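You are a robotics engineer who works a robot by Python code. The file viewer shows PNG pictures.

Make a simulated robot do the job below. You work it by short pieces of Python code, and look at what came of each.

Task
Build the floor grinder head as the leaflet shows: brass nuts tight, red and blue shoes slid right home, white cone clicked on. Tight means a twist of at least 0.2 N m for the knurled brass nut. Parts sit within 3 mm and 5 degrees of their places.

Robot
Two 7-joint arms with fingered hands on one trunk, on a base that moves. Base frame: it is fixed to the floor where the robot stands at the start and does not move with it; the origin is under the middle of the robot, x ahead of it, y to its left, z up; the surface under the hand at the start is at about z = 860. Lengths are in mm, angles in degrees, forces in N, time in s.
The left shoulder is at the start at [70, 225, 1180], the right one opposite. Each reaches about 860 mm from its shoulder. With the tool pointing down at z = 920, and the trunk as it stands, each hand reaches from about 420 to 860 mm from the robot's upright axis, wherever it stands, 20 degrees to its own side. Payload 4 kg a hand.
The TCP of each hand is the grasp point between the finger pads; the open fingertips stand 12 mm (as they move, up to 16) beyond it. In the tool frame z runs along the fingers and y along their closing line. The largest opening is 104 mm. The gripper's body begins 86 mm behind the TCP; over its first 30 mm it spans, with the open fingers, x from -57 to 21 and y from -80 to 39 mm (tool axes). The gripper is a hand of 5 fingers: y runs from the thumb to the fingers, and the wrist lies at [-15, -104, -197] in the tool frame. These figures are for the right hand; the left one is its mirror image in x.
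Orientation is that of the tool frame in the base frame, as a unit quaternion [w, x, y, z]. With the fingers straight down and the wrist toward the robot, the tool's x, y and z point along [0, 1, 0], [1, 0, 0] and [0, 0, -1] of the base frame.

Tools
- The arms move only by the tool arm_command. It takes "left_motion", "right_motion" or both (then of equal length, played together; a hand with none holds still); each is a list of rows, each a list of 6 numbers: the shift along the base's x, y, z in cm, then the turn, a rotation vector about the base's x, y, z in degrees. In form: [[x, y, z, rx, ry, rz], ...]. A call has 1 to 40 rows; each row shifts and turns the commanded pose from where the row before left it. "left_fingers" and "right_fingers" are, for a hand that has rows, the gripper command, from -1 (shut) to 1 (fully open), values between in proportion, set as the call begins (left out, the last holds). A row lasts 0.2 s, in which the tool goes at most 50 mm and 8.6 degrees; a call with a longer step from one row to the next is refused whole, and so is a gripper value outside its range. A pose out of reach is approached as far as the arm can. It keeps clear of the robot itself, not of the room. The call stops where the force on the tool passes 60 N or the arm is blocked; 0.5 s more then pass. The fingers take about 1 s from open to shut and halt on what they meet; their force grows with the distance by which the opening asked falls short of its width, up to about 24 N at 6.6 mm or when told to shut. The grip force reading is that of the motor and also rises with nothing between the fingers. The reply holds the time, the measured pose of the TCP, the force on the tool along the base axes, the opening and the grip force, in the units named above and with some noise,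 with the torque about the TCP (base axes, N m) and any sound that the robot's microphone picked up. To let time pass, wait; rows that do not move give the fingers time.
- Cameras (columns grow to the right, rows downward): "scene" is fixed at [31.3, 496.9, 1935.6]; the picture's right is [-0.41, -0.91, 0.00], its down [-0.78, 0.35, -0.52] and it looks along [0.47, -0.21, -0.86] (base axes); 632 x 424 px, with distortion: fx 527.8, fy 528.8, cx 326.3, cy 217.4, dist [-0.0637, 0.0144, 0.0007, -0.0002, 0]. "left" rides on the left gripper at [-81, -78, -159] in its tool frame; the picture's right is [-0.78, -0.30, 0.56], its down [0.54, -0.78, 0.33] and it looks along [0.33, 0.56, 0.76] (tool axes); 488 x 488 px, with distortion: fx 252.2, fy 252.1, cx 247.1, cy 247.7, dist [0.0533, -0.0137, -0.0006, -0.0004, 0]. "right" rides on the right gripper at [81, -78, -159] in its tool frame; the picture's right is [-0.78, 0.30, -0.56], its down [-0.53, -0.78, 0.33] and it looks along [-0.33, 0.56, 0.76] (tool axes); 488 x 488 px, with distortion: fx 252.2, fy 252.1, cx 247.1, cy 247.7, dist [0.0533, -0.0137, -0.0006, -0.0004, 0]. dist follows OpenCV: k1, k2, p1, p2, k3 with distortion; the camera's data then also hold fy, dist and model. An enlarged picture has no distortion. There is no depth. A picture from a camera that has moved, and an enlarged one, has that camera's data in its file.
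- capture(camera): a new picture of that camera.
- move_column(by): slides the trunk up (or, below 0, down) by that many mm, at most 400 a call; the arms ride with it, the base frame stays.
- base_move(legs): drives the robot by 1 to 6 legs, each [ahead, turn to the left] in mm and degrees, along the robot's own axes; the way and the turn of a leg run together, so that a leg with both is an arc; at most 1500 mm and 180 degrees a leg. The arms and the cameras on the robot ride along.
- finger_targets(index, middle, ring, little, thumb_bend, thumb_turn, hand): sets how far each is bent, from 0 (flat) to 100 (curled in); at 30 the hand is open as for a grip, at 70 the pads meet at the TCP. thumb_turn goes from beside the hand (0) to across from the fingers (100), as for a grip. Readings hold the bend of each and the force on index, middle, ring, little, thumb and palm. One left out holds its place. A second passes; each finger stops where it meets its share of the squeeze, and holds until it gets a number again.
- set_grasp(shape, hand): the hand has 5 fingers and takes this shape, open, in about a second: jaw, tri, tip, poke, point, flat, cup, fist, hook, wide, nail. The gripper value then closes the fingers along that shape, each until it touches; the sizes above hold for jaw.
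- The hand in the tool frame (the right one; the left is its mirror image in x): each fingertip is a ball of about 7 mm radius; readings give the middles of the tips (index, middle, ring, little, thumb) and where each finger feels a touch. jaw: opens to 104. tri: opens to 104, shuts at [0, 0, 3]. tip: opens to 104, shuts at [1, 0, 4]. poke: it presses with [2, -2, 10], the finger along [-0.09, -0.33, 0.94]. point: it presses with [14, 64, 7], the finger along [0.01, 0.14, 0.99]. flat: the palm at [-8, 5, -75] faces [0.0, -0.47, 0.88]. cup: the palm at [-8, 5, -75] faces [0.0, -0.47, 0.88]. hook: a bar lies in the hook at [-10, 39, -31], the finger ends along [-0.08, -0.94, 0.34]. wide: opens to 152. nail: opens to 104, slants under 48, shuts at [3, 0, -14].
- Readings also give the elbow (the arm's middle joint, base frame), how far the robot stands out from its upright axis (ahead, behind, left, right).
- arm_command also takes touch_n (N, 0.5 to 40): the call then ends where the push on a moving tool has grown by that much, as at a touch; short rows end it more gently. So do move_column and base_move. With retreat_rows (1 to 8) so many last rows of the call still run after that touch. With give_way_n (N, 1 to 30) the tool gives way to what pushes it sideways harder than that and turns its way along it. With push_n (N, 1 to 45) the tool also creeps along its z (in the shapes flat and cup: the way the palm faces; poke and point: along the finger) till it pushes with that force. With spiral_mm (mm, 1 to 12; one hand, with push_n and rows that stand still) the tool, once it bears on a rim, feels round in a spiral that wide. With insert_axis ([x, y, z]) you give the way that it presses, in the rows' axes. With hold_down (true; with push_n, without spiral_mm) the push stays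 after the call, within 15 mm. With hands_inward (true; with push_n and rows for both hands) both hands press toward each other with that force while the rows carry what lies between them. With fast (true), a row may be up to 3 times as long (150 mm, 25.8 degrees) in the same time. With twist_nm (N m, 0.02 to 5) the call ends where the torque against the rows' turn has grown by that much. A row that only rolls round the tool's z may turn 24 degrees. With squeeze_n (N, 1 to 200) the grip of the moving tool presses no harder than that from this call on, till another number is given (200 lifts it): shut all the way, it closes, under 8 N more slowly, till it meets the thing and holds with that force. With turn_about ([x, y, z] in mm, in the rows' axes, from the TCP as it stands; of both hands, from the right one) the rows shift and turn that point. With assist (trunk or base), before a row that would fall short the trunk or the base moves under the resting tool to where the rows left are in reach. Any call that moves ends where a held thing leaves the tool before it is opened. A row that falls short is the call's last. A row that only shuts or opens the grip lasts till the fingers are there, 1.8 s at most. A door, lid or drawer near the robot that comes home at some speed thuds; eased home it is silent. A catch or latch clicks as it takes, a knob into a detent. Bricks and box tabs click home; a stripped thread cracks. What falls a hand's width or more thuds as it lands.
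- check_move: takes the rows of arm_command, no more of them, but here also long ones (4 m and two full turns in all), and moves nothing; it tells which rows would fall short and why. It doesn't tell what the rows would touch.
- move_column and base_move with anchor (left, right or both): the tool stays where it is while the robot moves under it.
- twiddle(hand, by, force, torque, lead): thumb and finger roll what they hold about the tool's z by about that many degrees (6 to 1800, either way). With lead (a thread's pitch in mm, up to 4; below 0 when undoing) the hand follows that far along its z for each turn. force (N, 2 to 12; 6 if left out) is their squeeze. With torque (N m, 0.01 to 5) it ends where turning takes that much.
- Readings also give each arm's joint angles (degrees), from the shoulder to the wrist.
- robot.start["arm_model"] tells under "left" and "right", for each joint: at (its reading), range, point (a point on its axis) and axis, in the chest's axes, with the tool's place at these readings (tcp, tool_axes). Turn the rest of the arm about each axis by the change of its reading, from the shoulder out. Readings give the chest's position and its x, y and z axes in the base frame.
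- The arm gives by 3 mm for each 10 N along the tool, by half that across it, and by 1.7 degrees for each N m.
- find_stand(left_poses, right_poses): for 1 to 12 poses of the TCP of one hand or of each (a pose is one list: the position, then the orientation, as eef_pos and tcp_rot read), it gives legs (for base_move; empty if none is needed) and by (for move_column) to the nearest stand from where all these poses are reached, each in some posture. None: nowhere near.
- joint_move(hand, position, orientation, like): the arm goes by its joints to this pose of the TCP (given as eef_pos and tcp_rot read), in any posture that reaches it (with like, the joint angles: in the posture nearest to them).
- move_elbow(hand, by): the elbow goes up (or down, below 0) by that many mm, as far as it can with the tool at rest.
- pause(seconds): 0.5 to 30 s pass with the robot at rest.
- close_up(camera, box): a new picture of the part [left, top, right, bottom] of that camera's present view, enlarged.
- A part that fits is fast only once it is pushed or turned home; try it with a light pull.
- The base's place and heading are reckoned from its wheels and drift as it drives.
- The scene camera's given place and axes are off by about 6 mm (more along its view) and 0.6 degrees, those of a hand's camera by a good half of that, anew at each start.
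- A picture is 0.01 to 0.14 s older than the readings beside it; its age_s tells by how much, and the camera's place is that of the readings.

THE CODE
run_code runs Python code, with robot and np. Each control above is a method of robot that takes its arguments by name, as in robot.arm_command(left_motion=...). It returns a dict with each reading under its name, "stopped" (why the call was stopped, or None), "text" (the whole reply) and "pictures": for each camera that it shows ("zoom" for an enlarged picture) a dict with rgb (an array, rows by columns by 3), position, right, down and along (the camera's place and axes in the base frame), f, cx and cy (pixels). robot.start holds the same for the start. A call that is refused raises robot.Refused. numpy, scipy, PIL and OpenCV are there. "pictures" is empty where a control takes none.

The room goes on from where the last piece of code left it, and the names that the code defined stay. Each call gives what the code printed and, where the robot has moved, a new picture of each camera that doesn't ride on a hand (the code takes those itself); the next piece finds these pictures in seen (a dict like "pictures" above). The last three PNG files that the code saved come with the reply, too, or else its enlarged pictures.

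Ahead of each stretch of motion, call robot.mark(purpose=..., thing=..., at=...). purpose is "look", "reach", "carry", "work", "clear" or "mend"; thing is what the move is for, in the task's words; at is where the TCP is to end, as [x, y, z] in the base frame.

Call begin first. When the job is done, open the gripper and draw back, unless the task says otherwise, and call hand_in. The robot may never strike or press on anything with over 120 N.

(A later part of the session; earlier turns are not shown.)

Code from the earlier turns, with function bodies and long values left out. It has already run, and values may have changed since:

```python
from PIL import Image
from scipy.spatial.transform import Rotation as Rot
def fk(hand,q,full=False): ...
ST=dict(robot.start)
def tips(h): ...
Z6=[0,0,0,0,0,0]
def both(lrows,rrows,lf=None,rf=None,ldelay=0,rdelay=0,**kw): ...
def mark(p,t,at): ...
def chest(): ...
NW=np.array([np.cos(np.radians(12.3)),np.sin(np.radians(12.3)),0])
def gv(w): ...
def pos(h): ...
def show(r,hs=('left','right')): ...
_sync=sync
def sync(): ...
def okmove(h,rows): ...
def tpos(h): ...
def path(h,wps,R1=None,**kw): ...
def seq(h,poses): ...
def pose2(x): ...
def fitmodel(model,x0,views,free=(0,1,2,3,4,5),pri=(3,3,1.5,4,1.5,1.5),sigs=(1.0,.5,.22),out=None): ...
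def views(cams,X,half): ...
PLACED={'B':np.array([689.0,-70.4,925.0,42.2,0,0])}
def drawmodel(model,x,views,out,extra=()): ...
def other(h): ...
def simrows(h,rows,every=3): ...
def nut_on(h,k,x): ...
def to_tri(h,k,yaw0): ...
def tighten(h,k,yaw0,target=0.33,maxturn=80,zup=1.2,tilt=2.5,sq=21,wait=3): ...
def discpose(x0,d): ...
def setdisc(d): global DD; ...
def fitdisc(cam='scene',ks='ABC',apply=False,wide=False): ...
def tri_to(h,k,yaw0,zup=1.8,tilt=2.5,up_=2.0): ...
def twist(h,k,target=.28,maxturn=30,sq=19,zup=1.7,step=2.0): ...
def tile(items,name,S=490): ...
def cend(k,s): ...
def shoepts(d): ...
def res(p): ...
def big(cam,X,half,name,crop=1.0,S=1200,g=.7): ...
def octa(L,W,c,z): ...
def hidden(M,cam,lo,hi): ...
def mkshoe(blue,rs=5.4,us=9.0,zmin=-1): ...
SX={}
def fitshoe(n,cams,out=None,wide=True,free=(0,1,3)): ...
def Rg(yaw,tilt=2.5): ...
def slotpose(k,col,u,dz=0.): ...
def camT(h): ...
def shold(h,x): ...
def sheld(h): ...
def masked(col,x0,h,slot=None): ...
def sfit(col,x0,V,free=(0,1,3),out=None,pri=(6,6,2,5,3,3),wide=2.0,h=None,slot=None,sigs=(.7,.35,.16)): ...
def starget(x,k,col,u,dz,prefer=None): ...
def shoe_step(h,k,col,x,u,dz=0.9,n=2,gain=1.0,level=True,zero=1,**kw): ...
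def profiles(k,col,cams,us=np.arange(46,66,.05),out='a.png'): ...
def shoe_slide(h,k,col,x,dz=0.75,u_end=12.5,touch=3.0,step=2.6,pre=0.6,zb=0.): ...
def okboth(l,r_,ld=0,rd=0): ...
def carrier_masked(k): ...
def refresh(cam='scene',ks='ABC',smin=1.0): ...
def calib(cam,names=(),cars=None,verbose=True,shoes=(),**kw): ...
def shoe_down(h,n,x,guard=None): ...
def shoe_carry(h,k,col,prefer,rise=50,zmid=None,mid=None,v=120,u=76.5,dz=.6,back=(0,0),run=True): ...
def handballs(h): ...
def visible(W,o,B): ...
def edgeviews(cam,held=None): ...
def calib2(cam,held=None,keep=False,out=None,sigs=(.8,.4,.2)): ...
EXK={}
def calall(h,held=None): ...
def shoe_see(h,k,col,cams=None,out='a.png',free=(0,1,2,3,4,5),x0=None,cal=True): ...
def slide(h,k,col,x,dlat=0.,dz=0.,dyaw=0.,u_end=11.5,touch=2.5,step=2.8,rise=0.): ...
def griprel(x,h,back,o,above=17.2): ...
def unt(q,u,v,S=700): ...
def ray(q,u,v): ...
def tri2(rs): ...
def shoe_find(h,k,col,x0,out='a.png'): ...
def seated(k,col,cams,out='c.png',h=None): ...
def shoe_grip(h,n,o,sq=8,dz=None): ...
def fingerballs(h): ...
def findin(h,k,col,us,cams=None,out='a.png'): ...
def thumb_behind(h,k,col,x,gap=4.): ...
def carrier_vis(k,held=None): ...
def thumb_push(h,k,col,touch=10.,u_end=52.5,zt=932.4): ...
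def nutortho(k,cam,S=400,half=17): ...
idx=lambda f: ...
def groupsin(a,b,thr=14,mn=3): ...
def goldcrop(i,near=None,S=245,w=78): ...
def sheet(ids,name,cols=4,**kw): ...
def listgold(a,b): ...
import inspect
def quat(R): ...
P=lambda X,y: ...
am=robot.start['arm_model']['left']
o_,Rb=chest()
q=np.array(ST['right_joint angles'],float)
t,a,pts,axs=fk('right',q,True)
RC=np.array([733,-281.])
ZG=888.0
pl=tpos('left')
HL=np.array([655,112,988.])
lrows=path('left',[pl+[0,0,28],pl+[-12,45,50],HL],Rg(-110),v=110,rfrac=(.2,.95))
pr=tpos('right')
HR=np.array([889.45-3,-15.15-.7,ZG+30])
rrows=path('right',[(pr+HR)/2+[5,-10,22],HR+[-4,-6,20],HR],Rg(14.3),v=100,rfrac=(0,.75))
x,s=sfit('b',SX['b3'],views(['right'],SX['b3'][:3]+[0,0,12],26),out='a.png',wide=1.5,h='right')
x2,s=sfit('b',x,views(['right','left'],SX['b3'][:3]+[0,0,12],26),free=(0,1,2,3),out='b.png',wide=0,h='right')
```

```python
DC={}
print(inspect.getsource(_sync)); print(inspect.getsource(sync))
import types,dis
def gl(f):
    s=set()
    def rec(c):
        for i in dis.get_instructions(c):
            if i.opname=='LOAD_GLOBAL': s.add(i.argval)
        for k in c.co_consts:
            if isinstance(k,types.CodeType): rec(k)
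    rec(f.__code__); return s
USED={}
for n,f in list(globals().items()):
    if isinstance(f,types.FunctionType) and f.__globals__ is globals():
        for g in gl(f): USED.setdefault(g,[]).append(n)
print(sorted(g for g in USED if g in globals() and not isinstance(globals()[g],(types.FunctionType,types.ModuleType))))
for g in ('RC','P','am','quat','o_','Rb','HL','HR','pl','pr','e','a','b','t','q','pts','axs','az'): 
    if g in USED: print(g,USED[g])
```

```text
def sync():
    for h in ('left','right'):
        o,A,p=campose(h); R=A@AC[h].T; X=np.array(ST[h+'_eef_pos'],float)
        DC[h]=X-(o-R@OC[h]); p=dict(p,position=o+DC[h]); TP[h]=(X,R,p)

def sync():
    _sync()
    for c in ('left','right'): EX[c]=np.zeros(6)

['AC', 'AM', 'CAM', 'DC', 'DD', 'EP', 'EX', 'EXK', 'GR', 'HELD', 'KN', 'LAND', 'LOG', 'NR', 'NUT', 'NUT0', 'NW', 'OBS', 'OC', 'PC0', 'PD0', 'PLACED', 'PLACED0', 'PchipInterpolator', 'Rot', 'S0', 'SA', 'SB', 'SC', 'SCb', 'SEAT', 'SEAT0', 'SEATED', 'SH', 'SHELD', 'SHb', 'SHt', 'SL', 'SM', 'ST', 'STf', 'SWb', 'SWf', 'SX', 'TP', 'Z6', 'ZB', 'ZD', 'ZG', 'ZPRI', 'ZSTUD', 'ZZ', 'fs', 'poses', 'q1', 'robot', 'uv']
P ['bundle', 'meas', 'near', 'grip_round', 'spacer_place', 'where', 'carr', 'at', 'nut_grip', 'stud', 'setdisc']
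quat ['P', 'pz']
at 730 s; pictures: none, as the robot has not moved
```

```python
sync(); show({'t':0,'stopped':ST.get('stopped'),'text':ST['text']})
refresh('scene'); EXK.clear(); calall('right')
x,s=sfit('b',SX['b3'],views(['right'],SX['b3'][:3]+[0,0,12],26),out='a.png',wide=1.5,h='right'); print(x.round(2),s)
x2,s=sfit('b',x,views(['right','left'],SX['b3'][:3]+[0,0,12],26),free=(0,1,2,3),out='b.png',wide=0,h='right'); print(x2.round(2),s)
print('knuckles',max(NW@c+r_ for c,r_ in fingerballs('right')))
Image.fromarray(robot.capture(camera='right')['pictures']['right']['rgb']).resize((976,976)).save('c.png')
```

```text
t 0 stopped None
  left [653.4 112.5 989.6] yaw -110.1 z [-0.013 -0.043] F [-0.2, -0.2, -0.6] T [-0.02, 0.01, 0.01] w 31.8 ff [0.0, 0.1, 0.1, 0.0, 0.1, 0.0] q [ 78  27 -69  76 112 -87 -67]
  right [886.2 -13.3 917.7] yaw 14.3 z [0.039 0.011] F [-0.2, 0.5, 1.0] T [-0.03, 0.01, 0.01] w 29.0 ff [0.0, 0.0, 0.0, 0.1, 0.0, 0.1] q [ 78  14 -78  53  54 -56  34]
Traceback (most recent call last):
  File "code61", line 52, in views
    z=look(c,X,half)
  File "code33", line 10, in look
    def look(cam,X,half,full=None): return _look(cam,X,half,S0 if cam=='scene' else TP[cam][2])
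                                           ~~~~~^^^^^^^^^^^^^^^^^^^^^^^^^^^^^^^^^^^^^^^^^^^^^^^
  File "code18", line 46, in look
    return zoom(cam,[l,t,l+w,t+h])
  File "code33", line 8, in zoom
    return dict(z,position=np.array(z['position'],float)+DC[cam])
                                                         ~~^^^^^
KeyError: 'scene'
at 730 s; pictures: 3543_zoom.png
```

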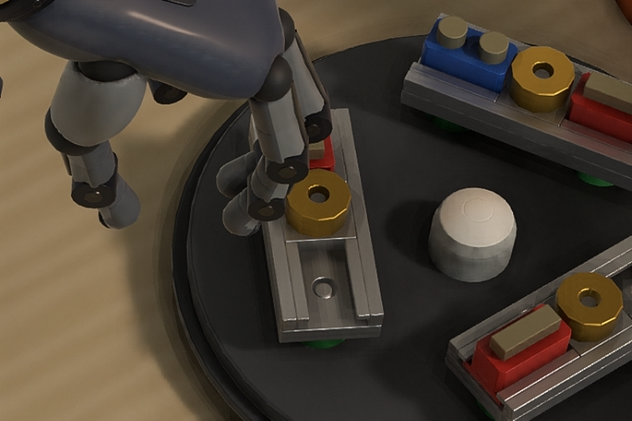

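```python
DC['scene']=np.zeros(3)
refresh('scene'); EXK.clear(); calall('right')
x,s=sfit('b',SX['b3'],views(['right'],SX['b3'][:3]+[0,0,12],26),out='a.png',wide=1.5,h='right'); print(x.round(2),s)
x2,s=sfit('b',x,views(['right','left'],SX['b3'][:3]+[0,0,12],26),free=(0,1,2,3),out='b.png',wide=0,h='right'); print(x2.round(2),s)
print('knuckles',max(NW@c+r_ for c,r_ in fingerballs('right')))
Image.fromarray(robot.capture(camera='right')['pictures']['right']['rgb']).resize((976,976)).save('c.png')
```

```text
refresh A scene [-0.   -0.01  0.03] 1.15 
  refresh B scene [-0.22 -0.18  0.01] 1.21 
  refresh C scene [ 0.07 -0.02  0.03] 1.44 
right no carriers in view
  left ex [ 0.63 -1.49 -0.82  0.04  0.07 -0.1 ] A:190/1.11 A:66/0.93 C:150/1.15 C:163/0.91
[888.99 -15.29 869.5  103.62   0.     0.  ] 0.7794894131389606
[888.3  -14.95 870.92 104.08   0.     0.  ] 0.6428209776310961
knuckles 921.0436510849521
at 730 s; pictures: a.png, b.png, c.png
```

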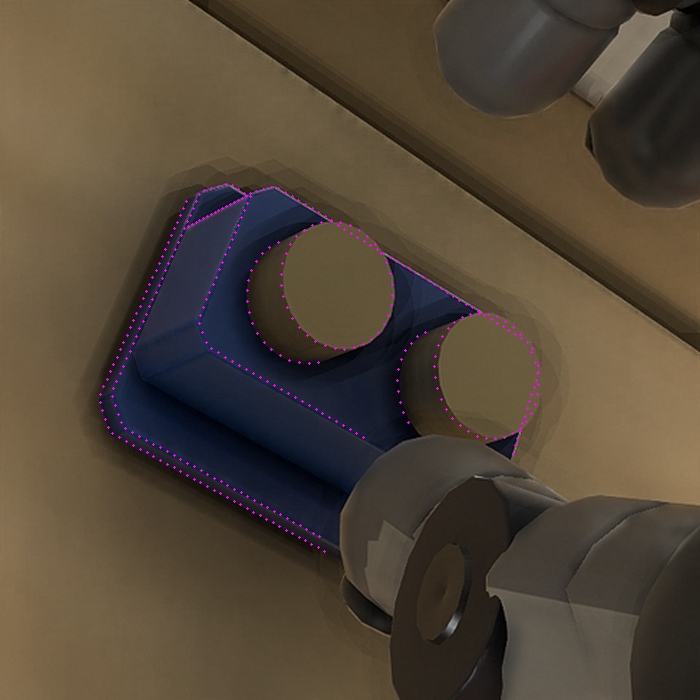

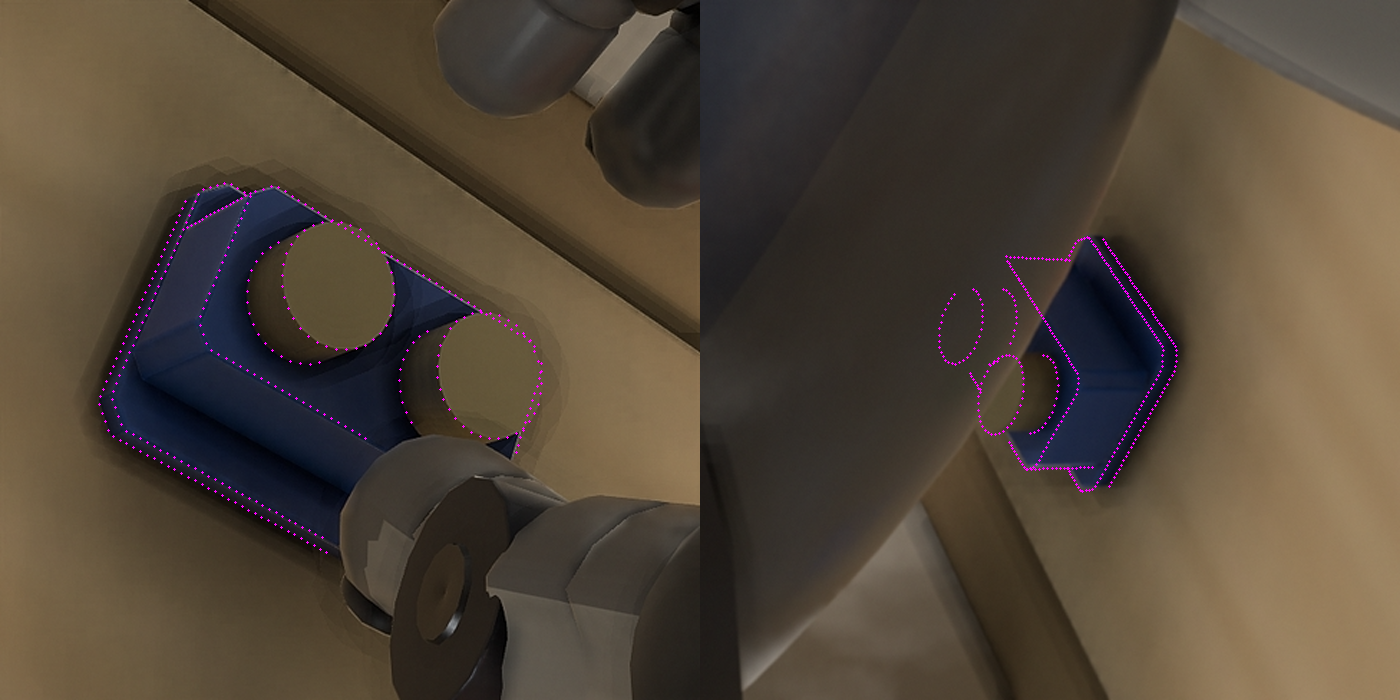

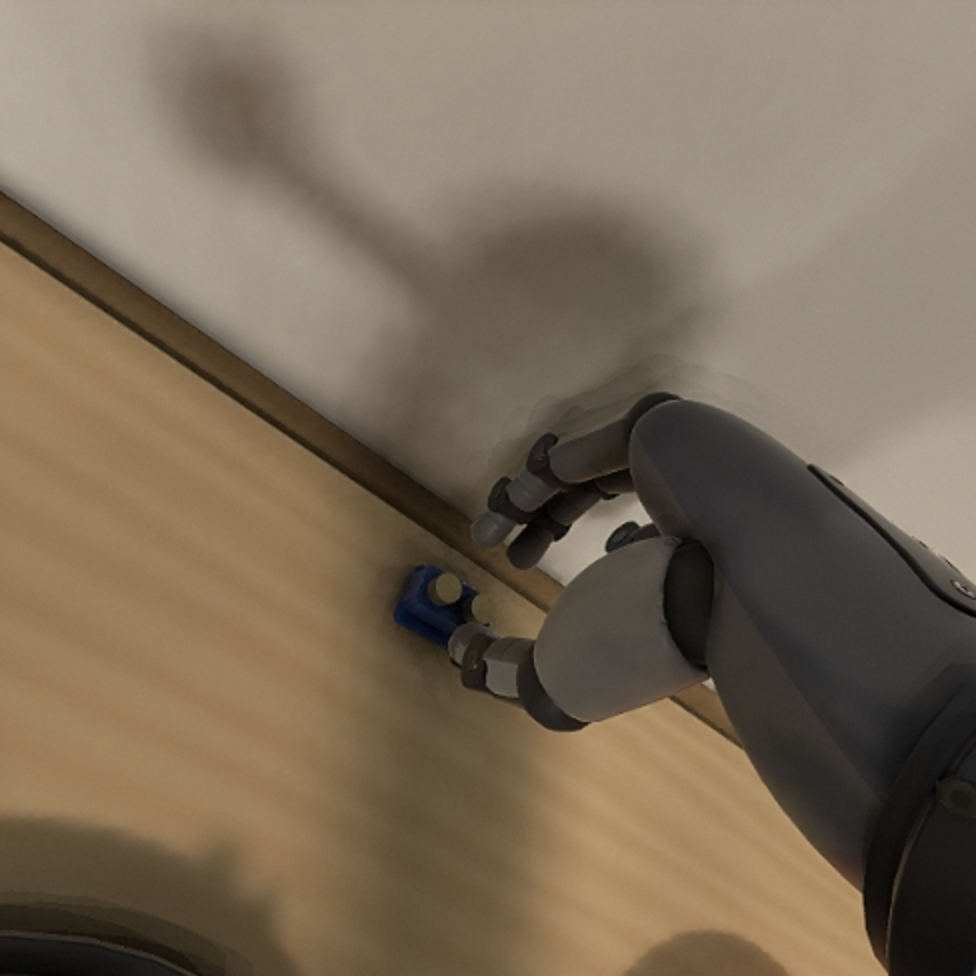

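```python
xd=x.copy(); xd[:2]-=NW[:2]*.6
x,o=shoe_down('right','b3',xd)
```

```text
t 731.7 stopped None
  right [889.3 -17.  887.8] yaw 13.4 z [0.046 0.007] F [0.4, 0.2, 0.5] T [0.02, -0.02, 0.0] w 29.0 ff [0.0, 0.0, 0.1, 0.0, 0.1, 0.1] q [ 76  14 -81  50  54 -52  36]
right calib  ex [0. 0. 0. 0. 0. 0.] max res 0.00
[889.4  -16.01 869.5  103.45   0.     0.  ] score 0.78 shoe from TCP [ 0.9  0.3 18.3] dyaw 0.1
at 732 s; pictures: scene, a.png
```

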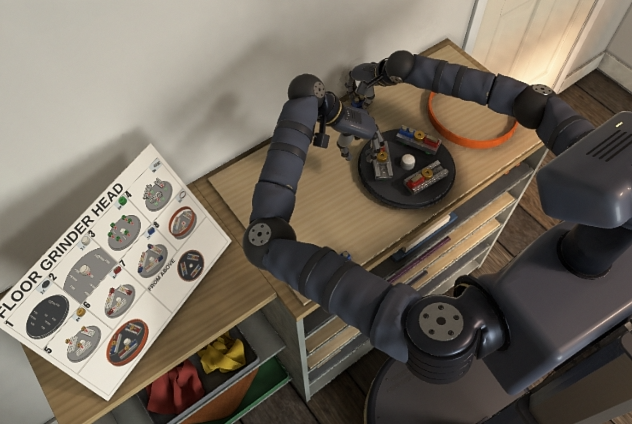

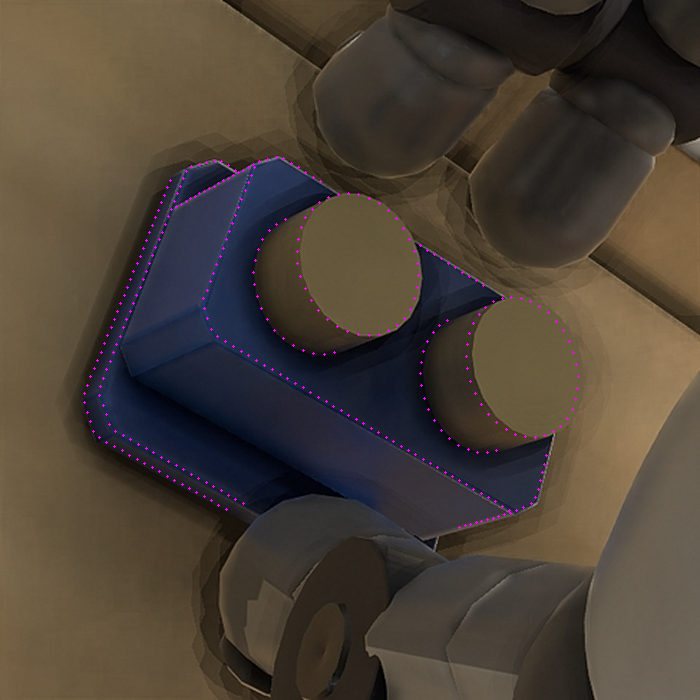

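```python
x=shoe_grip('right','b3',o,sq=9,dz=.2)
def clearance(h,rows,xs):
    """least distance from the held shoe's foot and the fingertips to carriers, nuts and shoes along the rows"""
    p=tpos(h).copy(); R=np.eye(3); pts=np.array([[u,v,0] for u in(-18,0,18) for v in(-14,0,14)])@pose2(xs).T+xs[:3]-p
    pts=np.vstack([pts,(tips(h)-pos(h))[[0,1,4]]-[0,0,8]]); out=[]
    for r_ in rows:
        for f in range(3):
            p=p+np.array(r_[:3])*10/3; R=Rot.from_rotvec(np.array(r_[3:])/3,degrees=True).as_matrix()@R; W=pts@R.T+p; best=(1e9,'')
            for k,xc in PLACED.items():
                L=(W-xc[:3])@pose2(xc)
                for lo,hi,nm in (((-52.3,-20.3,-15),(52.3,20.3,0),'car'),((-50,-9,0),(50,9,17.5),'shoe'),((-13,-13,0),(13,13,12),'nut')):
                    d=np.linalg.norm(np.maximum(0,np.maximum(np.array(lo)-L,L-np.array(hi))),axis=1).min()
                    if d<best[0]: best=(d,k+nm)
        out.append('%.0f%s'%best)
    print(' '.join(out))
rows=shoe_carry('right','C','b',-5,rise=55,mid=(722,-150),zmid=985,v=135,dz=1.9,back=(-14,-5),run=False); okmove('right',rows); clearance('right',rows,sheld('right')); simrows('right',rows)
```

```text
t 733.5 stopped None
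  right [889.4 -17.1 887.8] yaw 13.4 z [0.046 0.007] F [-0.3, 0.5, 0.3] T [0.02, -0.02, -0.01] w 12.6 ff [4.3, 3.9, 0.0, 0.0, 8.1, 0.0] q [ 76  14 -81  50  54 -52  36]
  | left_mean force: [-0.43, 0.26, -0.01]
  | right_mean force: [0.01, -0.16, -0.24]
  | right_touch: [[8.8, 7.0, 4.6], [-9.7, 8.3, 4.0], -, -, [-0.6, -10.7, 2.9]]
right calib  ex [0. 0. 0. 0. 0. 0.] max res 0.00
[888.74 -17.42 869.5  106.36   0.     0.  ] score 0.83 shoe from TCP [-0.2 -0.7 18.4] tips z [14.8 15.  14.4]
16 rows, turn [ 0.   0.  -7.5]
143Bcar 138Bcar 131Bcar 122Bcar 102Bcar 76Bcar 63Bcar 66Bcar 59Bnut 39Bshoe 20Bshoe 19Bshoe 30Cshoe 21Ccar 12Ccar 6Ccar
2 [ 80  17 -80  58  55 -58  38] elbow [ 536. -265. 1127.]
5 [ 81  31 -79  81  53 -66  47] elbow [ 515. -344. 1138.]
8 [ 80  52 -78 109  53 -73  57] elbow [ 451. -442. 1145.]
11 [ 76  57 -79 132  46 -83  74] elbow [ 428. -462. 1137.]
14 [ 73  53 -82 136  39 -87  81] elbow [ 439. -448. 1120.]
15 [ 73  52 -83 136  39 -87  82] elbow [ 444. -443. 1117.]
at 734 s; pictures: scene, b.png
```

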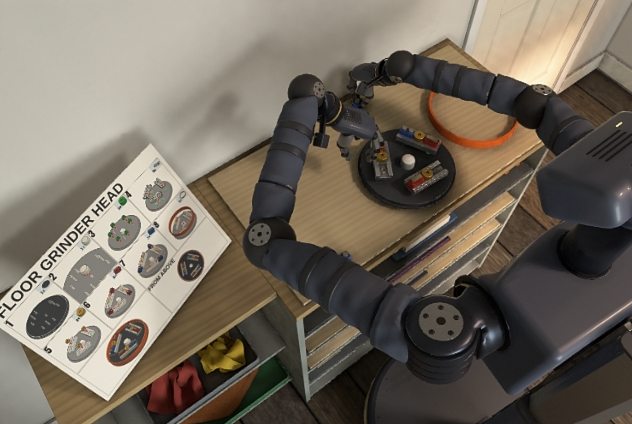

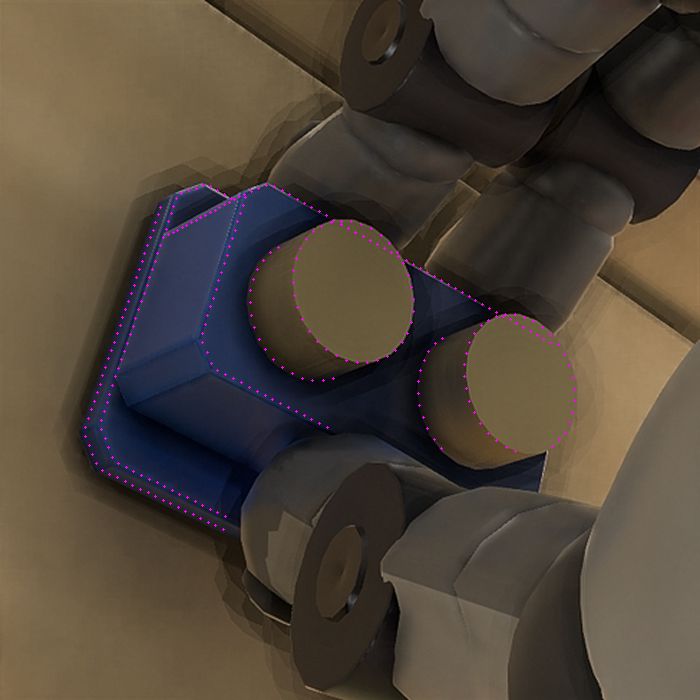

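```python
r=shoe_carry('right','C','b',-5,rise=55,mid=(722,-153),zmid=987,v=135,dz=1.9,back=(-14,-5))
refresh('scene')
x=shoe_see('right','C','b'); print(x.round(2))
```

```text
16 rows, turn [ 0.   0.  -7.5]
t 737.2 stopped None
  right [ 589.1 -107.3  935.5] yaw 5.9 z [0.044 0.002] F [0.4, 0.7, -1.2] T [-0.02, 0.01, 0.0] w 12.9 ff [4.7, 3.8, 0.0, 0.0, 8.6, 0.1] q [ 71  52 -82 135  38 -87  81]
  | left_mean force: [-0.06, 0.31, -0.26]
  | right_mean force: [-0.27, 0.13, -1.16]
  | right_touch: [[9.0, 6.7, 4.0], [-8.9, 8.0, 3.0], -, -, [1.4, -11.1, 3.2]]
  refresh A scene [-0.   -0.01  0.01] 1.27 
  refresh B scene [ 0.03 -0.02 -0.01] 1.15 
  refresh C scene [-0.    0.02 -0.03] 1.45 
  right ex [-0.16 -0.22  0.28 -0.02 -0.04  0.  ] B:76/1.25 B:79/1.24 A:229/1.21 A:85/1.17 C:129/1.63 C:209/1.62
  left ex [ 0.58 -1.33 -0.91  0.04  0.05 -0.08] A:190/1.12 A:66/0.98 C:150/1.09 C:163/0.83
score 0.93 moved in hand [-1.2  1.   1.8 -1.1  1.2  0.2] | nose u,lat,z [57.23 -1.08  1.64] tail [93.22 -1.72  2.35] yaw err -1.0 roll 0.3 TCP above foot 16.6
[ 587.13 -106.82  919.3    97.77    1.12    0.25]
at 737 s; pictures: scene, a.png
```

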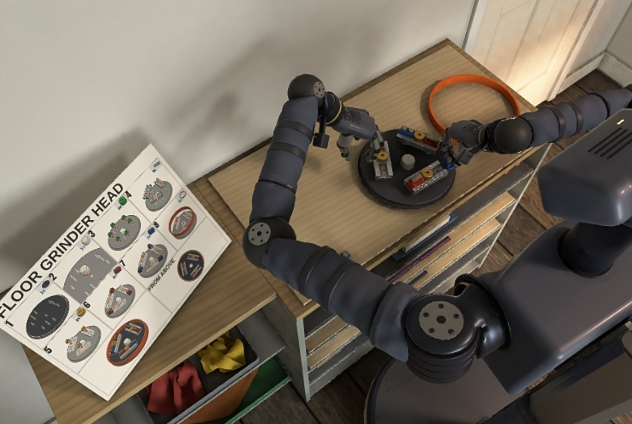

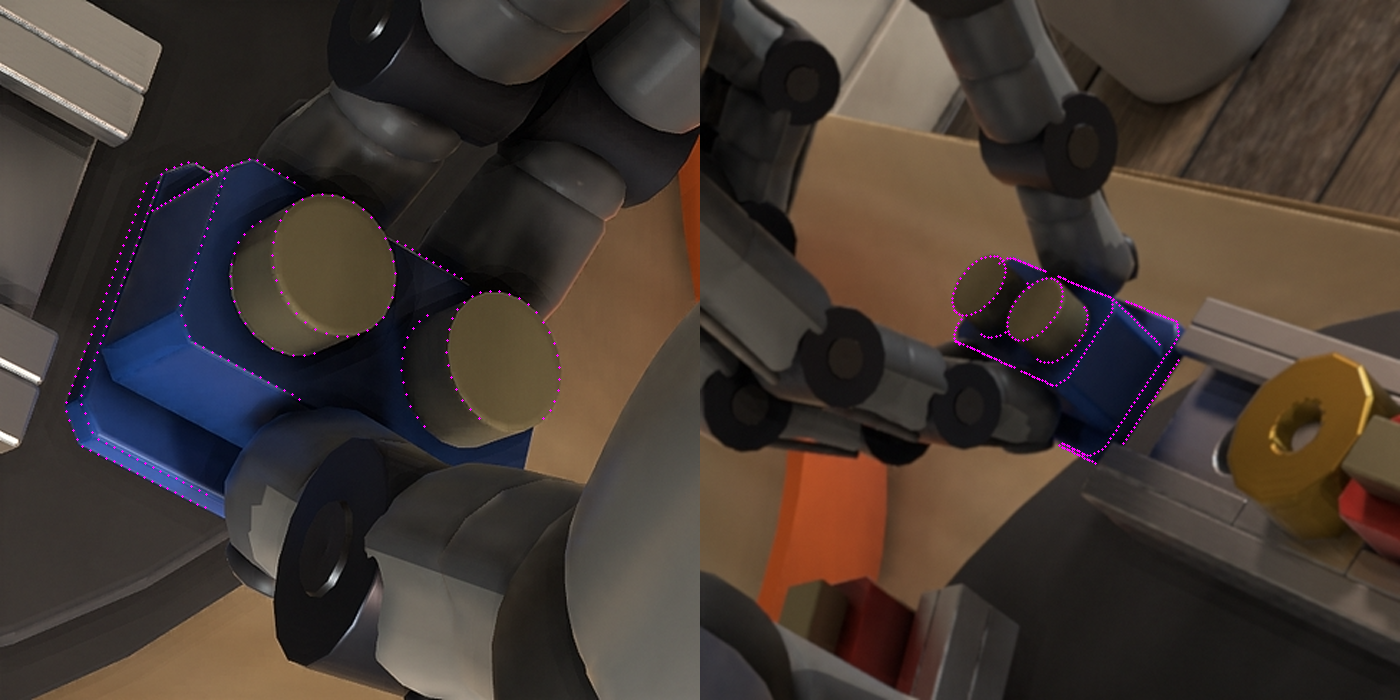

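```python
xs=x.copy()
seated('C','r',['right','left'],out='b.png'); seated('B','b',['right','left'],out='c.png'); seated('A','r',['right','left'],out=None); seated('B','r',['right','left'],out=None)
for i in range(2):
    EXK.clear(); xx=shoe_see('right','C','b',x0=xs)
print((tips('right')-pos('right'))[[0,1,4]].round(1),tpos('right'))
```

```text
C r ['right', 'left'] short of home 0.88 lat 0.02 z 0.93 yaw 0.4 score 0.97
B b ['right', 'left'] short of home -2.10 lat 2.19 z 3.50 yaw -0.4 score 0.66
A r ['right', 'left'] short of home 0.12 lat 0.12 z 0.98 yaw 0.3 score 0.69
B r ['right', 'left'] short of home 0.07 lat 0.14 z 1.08 yaw 0.5 score 0.65
  right ex [-0.16 -0.22  0.27 -0.02 -0.04  0.  ] B:76/1.23 B:79/1.23 A:229/1.18 A:85/1.16 C:129/1.62 C:209/1.65
  left ex [ 0.71 -1.38 -0.89  0.05  0.08 -0.09] A:188/1.12 A:66/0.99 C:150/1.09 C:163/0.84
score 0.92 moved in hand [-0.  -0.   0.1 -0.2  0.2 -0. ] | nose u,lat,z [57.26 -1.07  1.65] tail [93.24 -1.82  2.47] yaw err -1.2 roll 0.2 TCP above foot 16.5
  right ex [-0.15 -0.22  0.31 -0.03 -0.03  0.01] B:76/1.23 B:79/1.26 A:229/1.19 A:85/1.15 C:129/1.63 C:209/1.63
  left ex [ 0.71 -1.39 -0.87  0.06  0.08 -0.09] A:188/1.13 A:66/0.98 C:150/1.08 C:163/0.83
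score 0.92 moved in hand [-0.  -0.1  0.1 -0.2  0.2 -0. ] | nose u,lat,z [57.28 -1.07  1.65] tail [93.26 -1.83  2.48] yaw err -1.2 roll 0.2 TCP above foot 16.5
[[ 11.2  10.6  -3.6]
 [ 13.7  -7.1  -3.7]
 [-15.6  -0.4  -3.5]] [ 589.03439654 -107.57384546  935.89109473]
at 737 s; pictures: b.png, c.png, a.png
```

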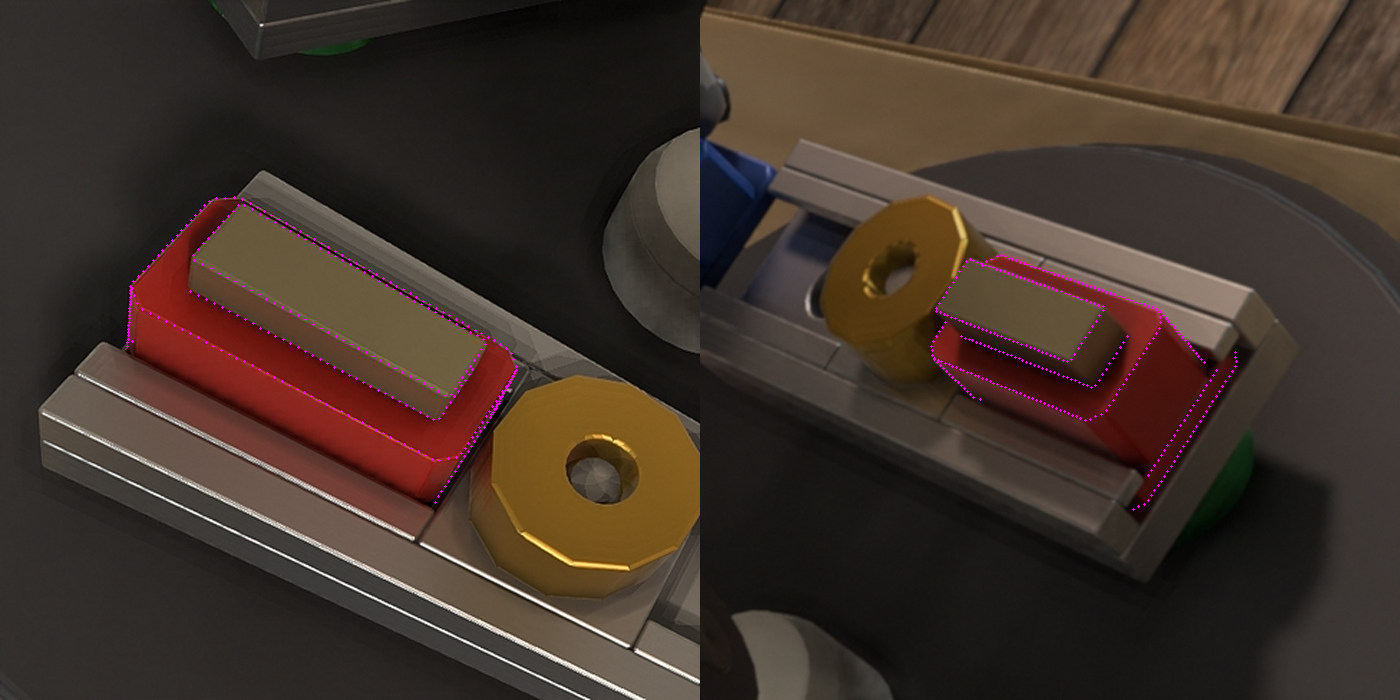

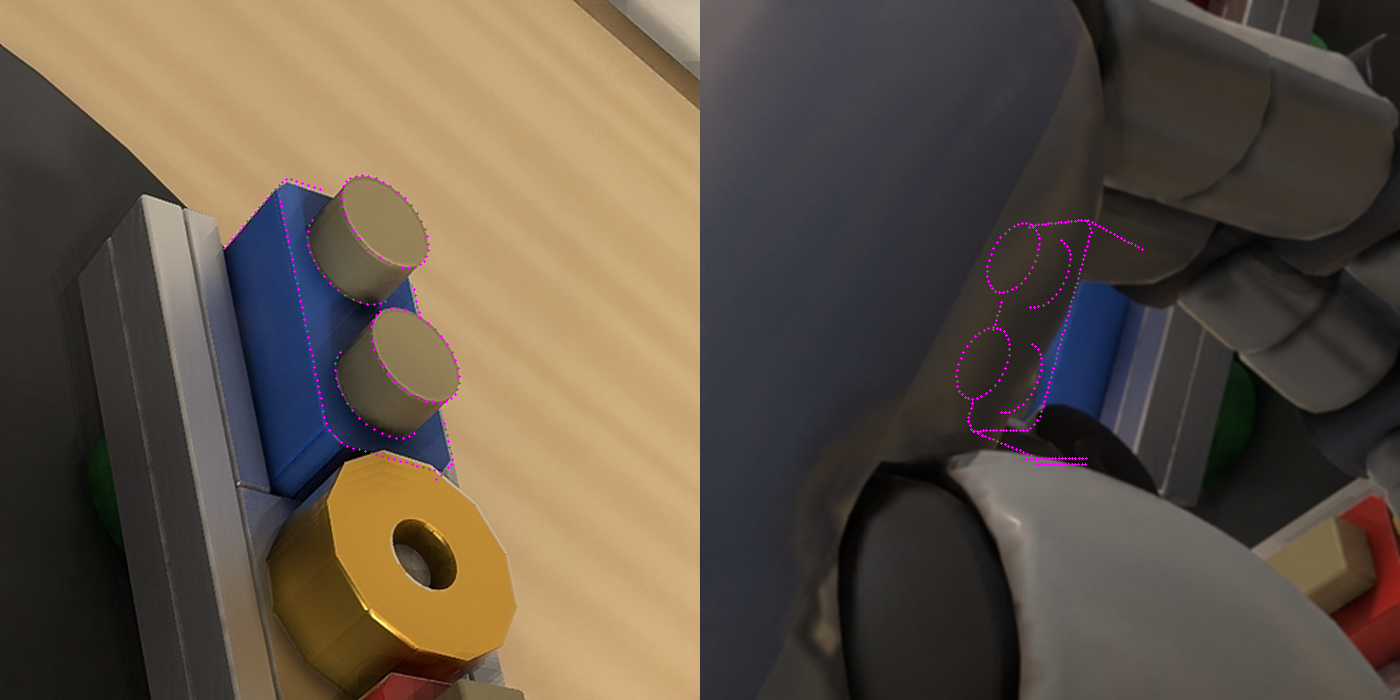

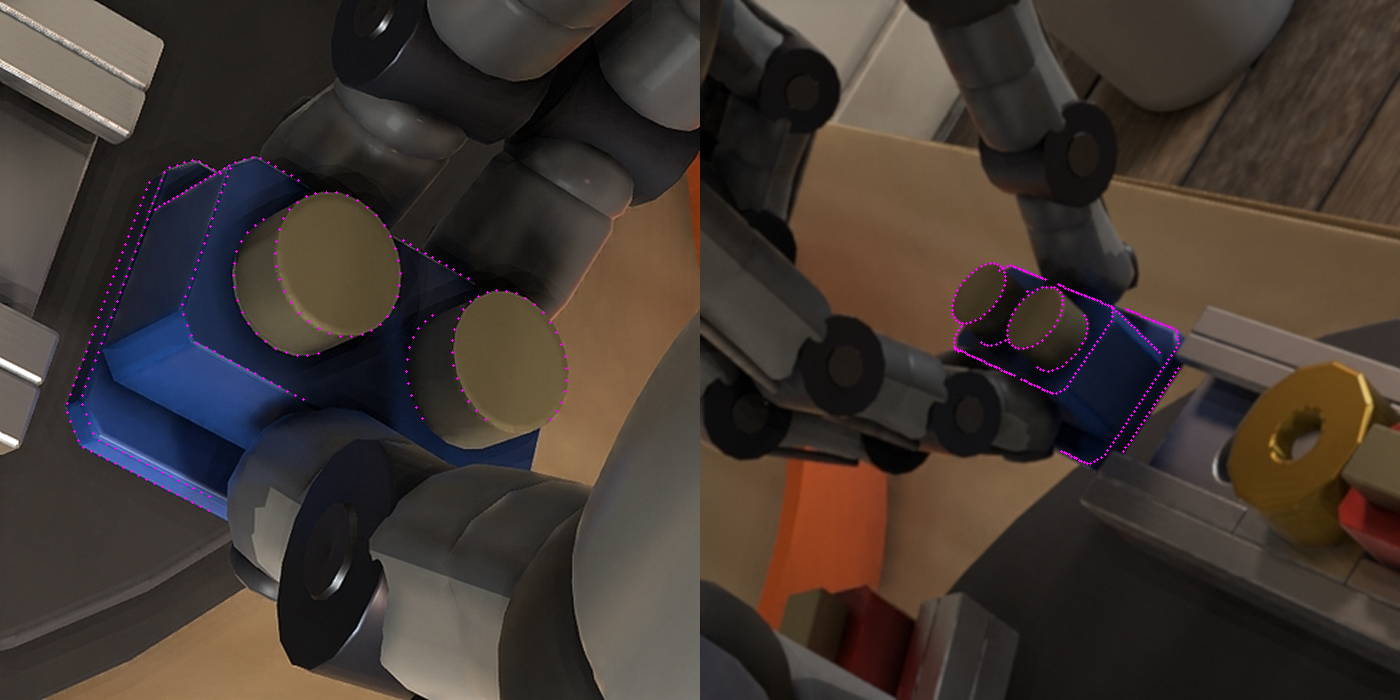

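```python
def partfit(h,k,col,x0,sel,free=(0,1,2),cams=None,out=None):
    V=views(cams or [h,other(h)],x0[:3]+[0,0,8],26); base=masked(col,x0,h,k)
    def model(cam):
        M,T=base(cam); m=sel(M); return M[m],T[m]
    x,s=fitmodel(model,x0,V,free=free,pri=(2,2,2,2,1.5,1.5),sigs=(.3,.16))
    if out: drawmodel(model,x,V,out)
    return x,s
xs=xx.copy()
for nm,sel in (('foot',lambda M:M[:,2]<3.2),('foot top',lambda M:abs(M[:,2]-2.9)<.05),('body',lambda M:abs(M[:,2]-17.4)<.05),('studs',lambda M:M[:,2]>23)):
    x_,s=partfit('right','C','b',xs,sel,out='a.png' if nm=='foot' else None); print(nm,(x_-xs).round(2),round(s,2))
```

```text
foot [ 0.27 -0.21 -0.53  0.    0.    0.  ] 0.94
foot top [ 0.37 -0.2  -0.54  0.    0.    0.  ] 0.83
body [-0.01  0.1  -0.03  0.    0.    0.  ] 0.8
studs [-0.01 -0.01  0.07  0.    0.    0.  ] 1.13
at 737 s; pictures: a.png
```

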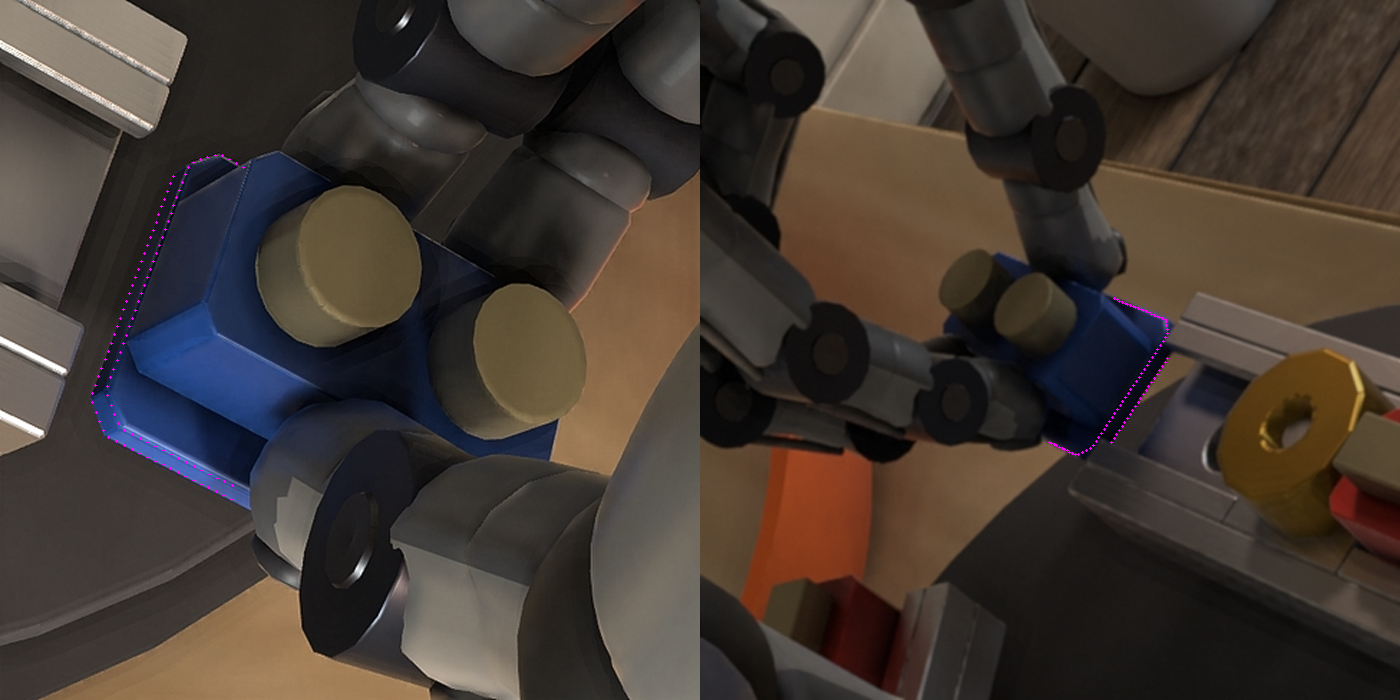

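```python
shold('right',xs); r=shoe_step('right','C','b',xs,54.0,dz=1.95,n=3)
x=shoe_see('right','C','b'); print(x.round(2),tpos('right'))
x_,s=partfit('right','C','b',x,lambda M:M[:,2]<3.2); print('foot',(x_-x).round(2))
```

```text
shift [ 0.94  3.11 -0.13] turn [ 1.3 -0.1  1.2]
t 738.1 stopped None
  right [ 589.7 -105.1  938.2] yaw 7.1 z [0.046 0.026] F [-1.1, -0.1, -0.7] T [0.0, 0.01, 0.03] w 12.9 ff [4.7, 3.8, 0.0, 0.0, 8.5, 0.0] q [ 71  53 -82 135  38 -85  80]
  | right_touch: [[8.7, 7.0, 3.6], [-9.1, 8.4, 3.2], -, -, [0.5, -10.5, 3.3]]
  right ex [-0.48  0.62 -1.43 -0.01  0.04 -0.02] B:69/1.23 B:83/1.21 A:229/1.19 A:84/1.17 C:129/1.64 C:209/1.64
  left ex [ 0.57 -1.53 -0.75  0.06  0.06 -0.09] A:189/1.14 A:66/1.00 C:150/1.06 C:163/0.83
score 0.95 moved in hand [ 0.1 -0.  -0.1  0.  -0.  -0.1] | nose u,lat,z [54.02 -0.79  2.75] tail [90.02 -0.75  2.76] yaw err 0.1 roll -0.1 TCP above foot 16.7
[ 587.27 -103.56  920.06   98.86    0.01   -0.07] [ 589.08515949 -104.54524513  936.71147662]
foot [ 0.12 -0.11 -0.29  0.    0.    0.  ]
at 738 s; pictures: scene, a.png
```

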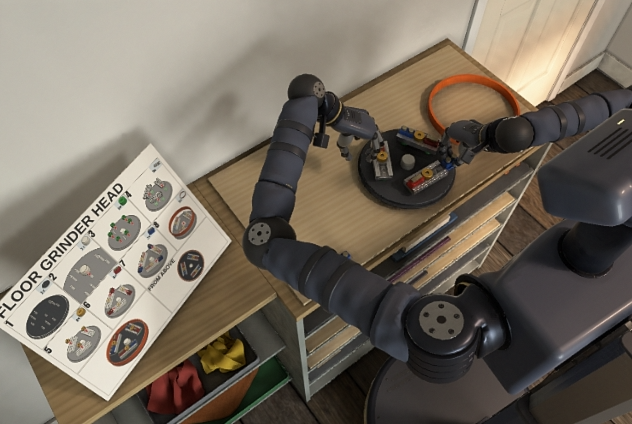

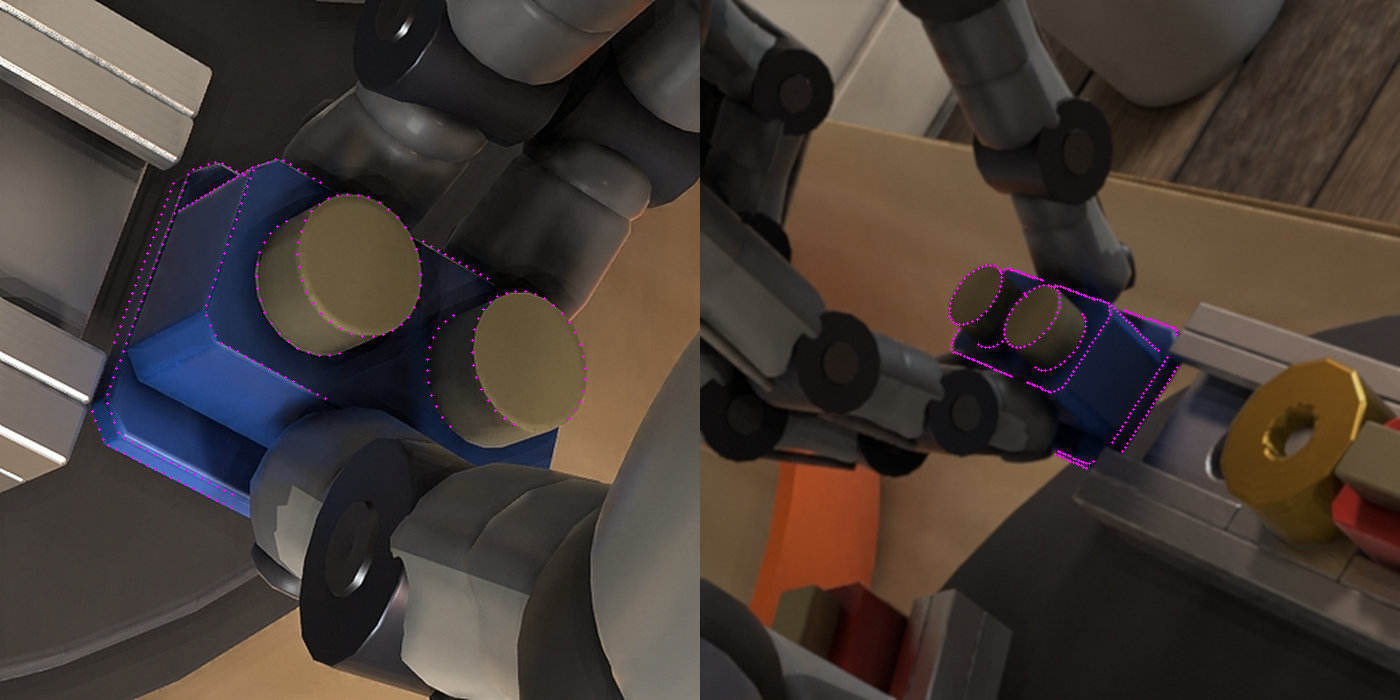

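```python
shold('right',x)
r=slide('right','C','b',x,dlat=.55,dz=-.6,dyaw=0,touch=4.0,rise=.0,u_end=11.2)
x=shoe_see('right','C','b'); print(x.round(2),tpos('right'))
```

```text
21 rows
t 742.8 stopped None
  right [584.3 -61.6 936.2] yaw 7.2 z [0.046 0.027] F [-0.1, 0.0, 0.5] T [-0.02, -0.03, 0.02] w 8.6 ff [4.3, 3.9, 0.0, 0.1, 7.8, 0.0] q [ 71  43 -82 133  37 -91  84]
  | right_touch: [[8.5, 6.3, 3.6], [-7.3, 6.8, 7.2], -, -, [-0.9, -11.0, 2.3]]
  right ex [-0.14 -0.47  1.14 -0.04  0.1   0.1 ] B:79/1.24 A:239/1.33 A:100/1.13 C:123/1.63 C:72/1.37
  left ex [ 0.24 -2.38 -1.48 -0.    0.13  0.11] A:192/1.14 A:66/0.99 C:150/1.05 C:75/0.86
score 0.91 moved in hand [ 0.2 -3.3 -2.1  1.7 -0.1 -0.2] | nose u,lat,z [14.5  -0.18  1.23] tail [50.48  1.02  1.14] yaw err 1.9 roll -0.2 TCP above foot 18.8
[582.4  -64.31 918.48 100.71  -0.15  -0.23] [584.00947532 -62.01858487 937.23433829]
at 743 s; pictures: scene, a.png
```

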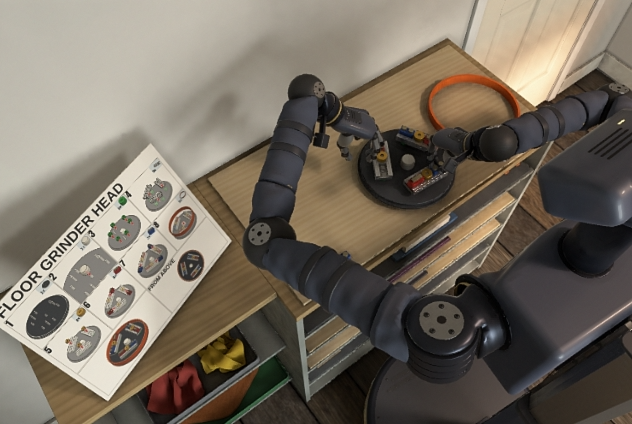

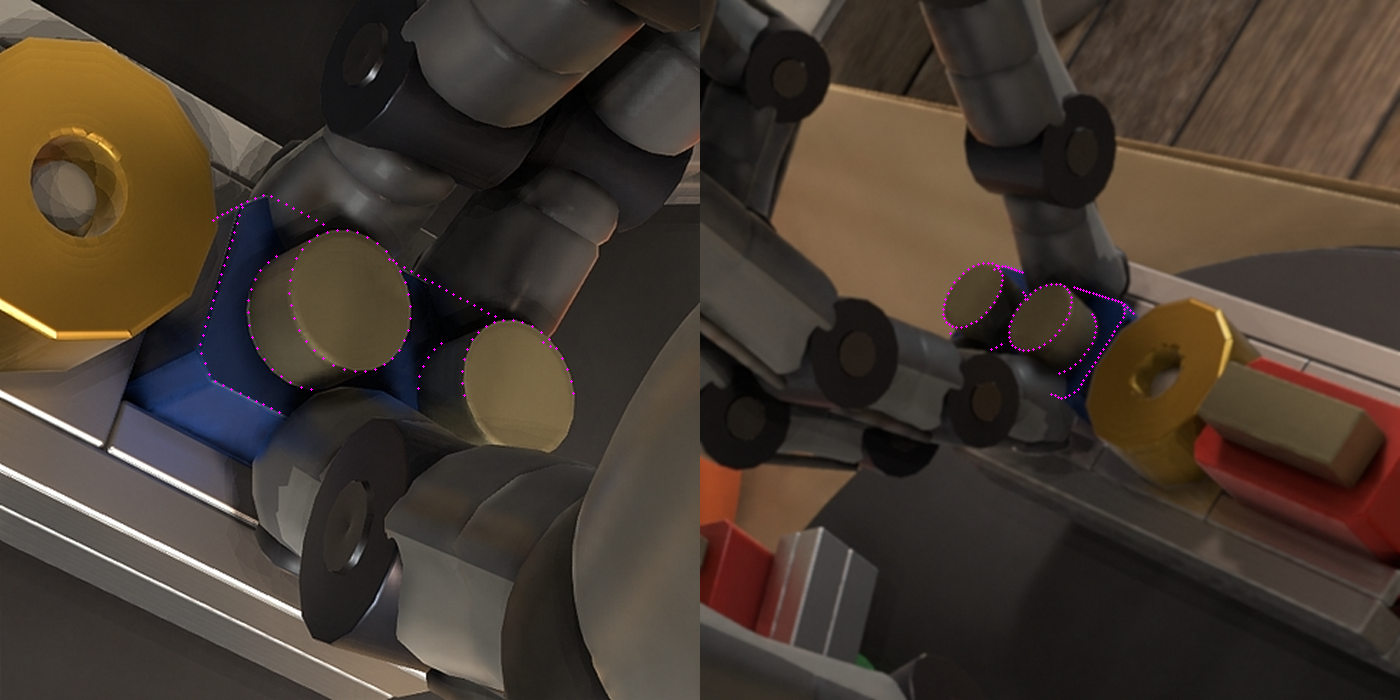

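```python
refresh('scene'); EXK.clear(); calall('right',x)
xx=seated('C','b',['right','left'],h='right',out=None); seated('C','b',['right'],h='right',out=None); seated('C','r',['right','left'],out=None)
xt,o=slotpose('C','b',14); big('right',xt[:3]+[0,0,8],16,'a.png',S=900,g=.5)
xt,o2=slotpose('C','r',14); big('right',xt[:3]+[0,0,8],16,'b.png',S=900,g=.5)
ims=[nutortho('A','right'),nutortho('B','right'),nutortho('C','right')]; Image.fromarray(np.hstack(ims)).save('c.png')
```

```text
refresh A scene [ 0.14  0.35 -0.22] 1.26 
  refresh B scene [-0.23  0.42 -0.26] 0.95 not taken
  refresh C scene [-0.31  0.74  0.1 ] 1.12 
  right ex [-0.69  0.69  1.24 -0.12  0.02 -0.09] B:78/1.16 A:238/1.35 A:100/1.13 C:124/1.79 C:73/1.57
  left ex [ 0.43 -1.59 -0.64  0.06  0.06 -0.04] A:192/1.13 A:66/0.98 C:150/1.06 C:76/0.88
C b ['right', 'left'] short of home 0.77 lat 0.13 z 1.25 yaw 1.7 score 0.94
C b ['right'] short of home 0.08 lat -0.55 z 2.47 yaw 1.3 score 1.09
C r ['right', 'left'] short of home 0.05 lat -0.35 z 0.95 yaw 0.3 score 0.98
A right angle 2.0 amp 0.14 to carrier 22.8
B right angle 19.7 amp 0.16 to carrier 11.5
C right angle 22.2 amp 0.20 to carrier 13.4
at 743 s; pictures: a.png, b.png, c.png
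```

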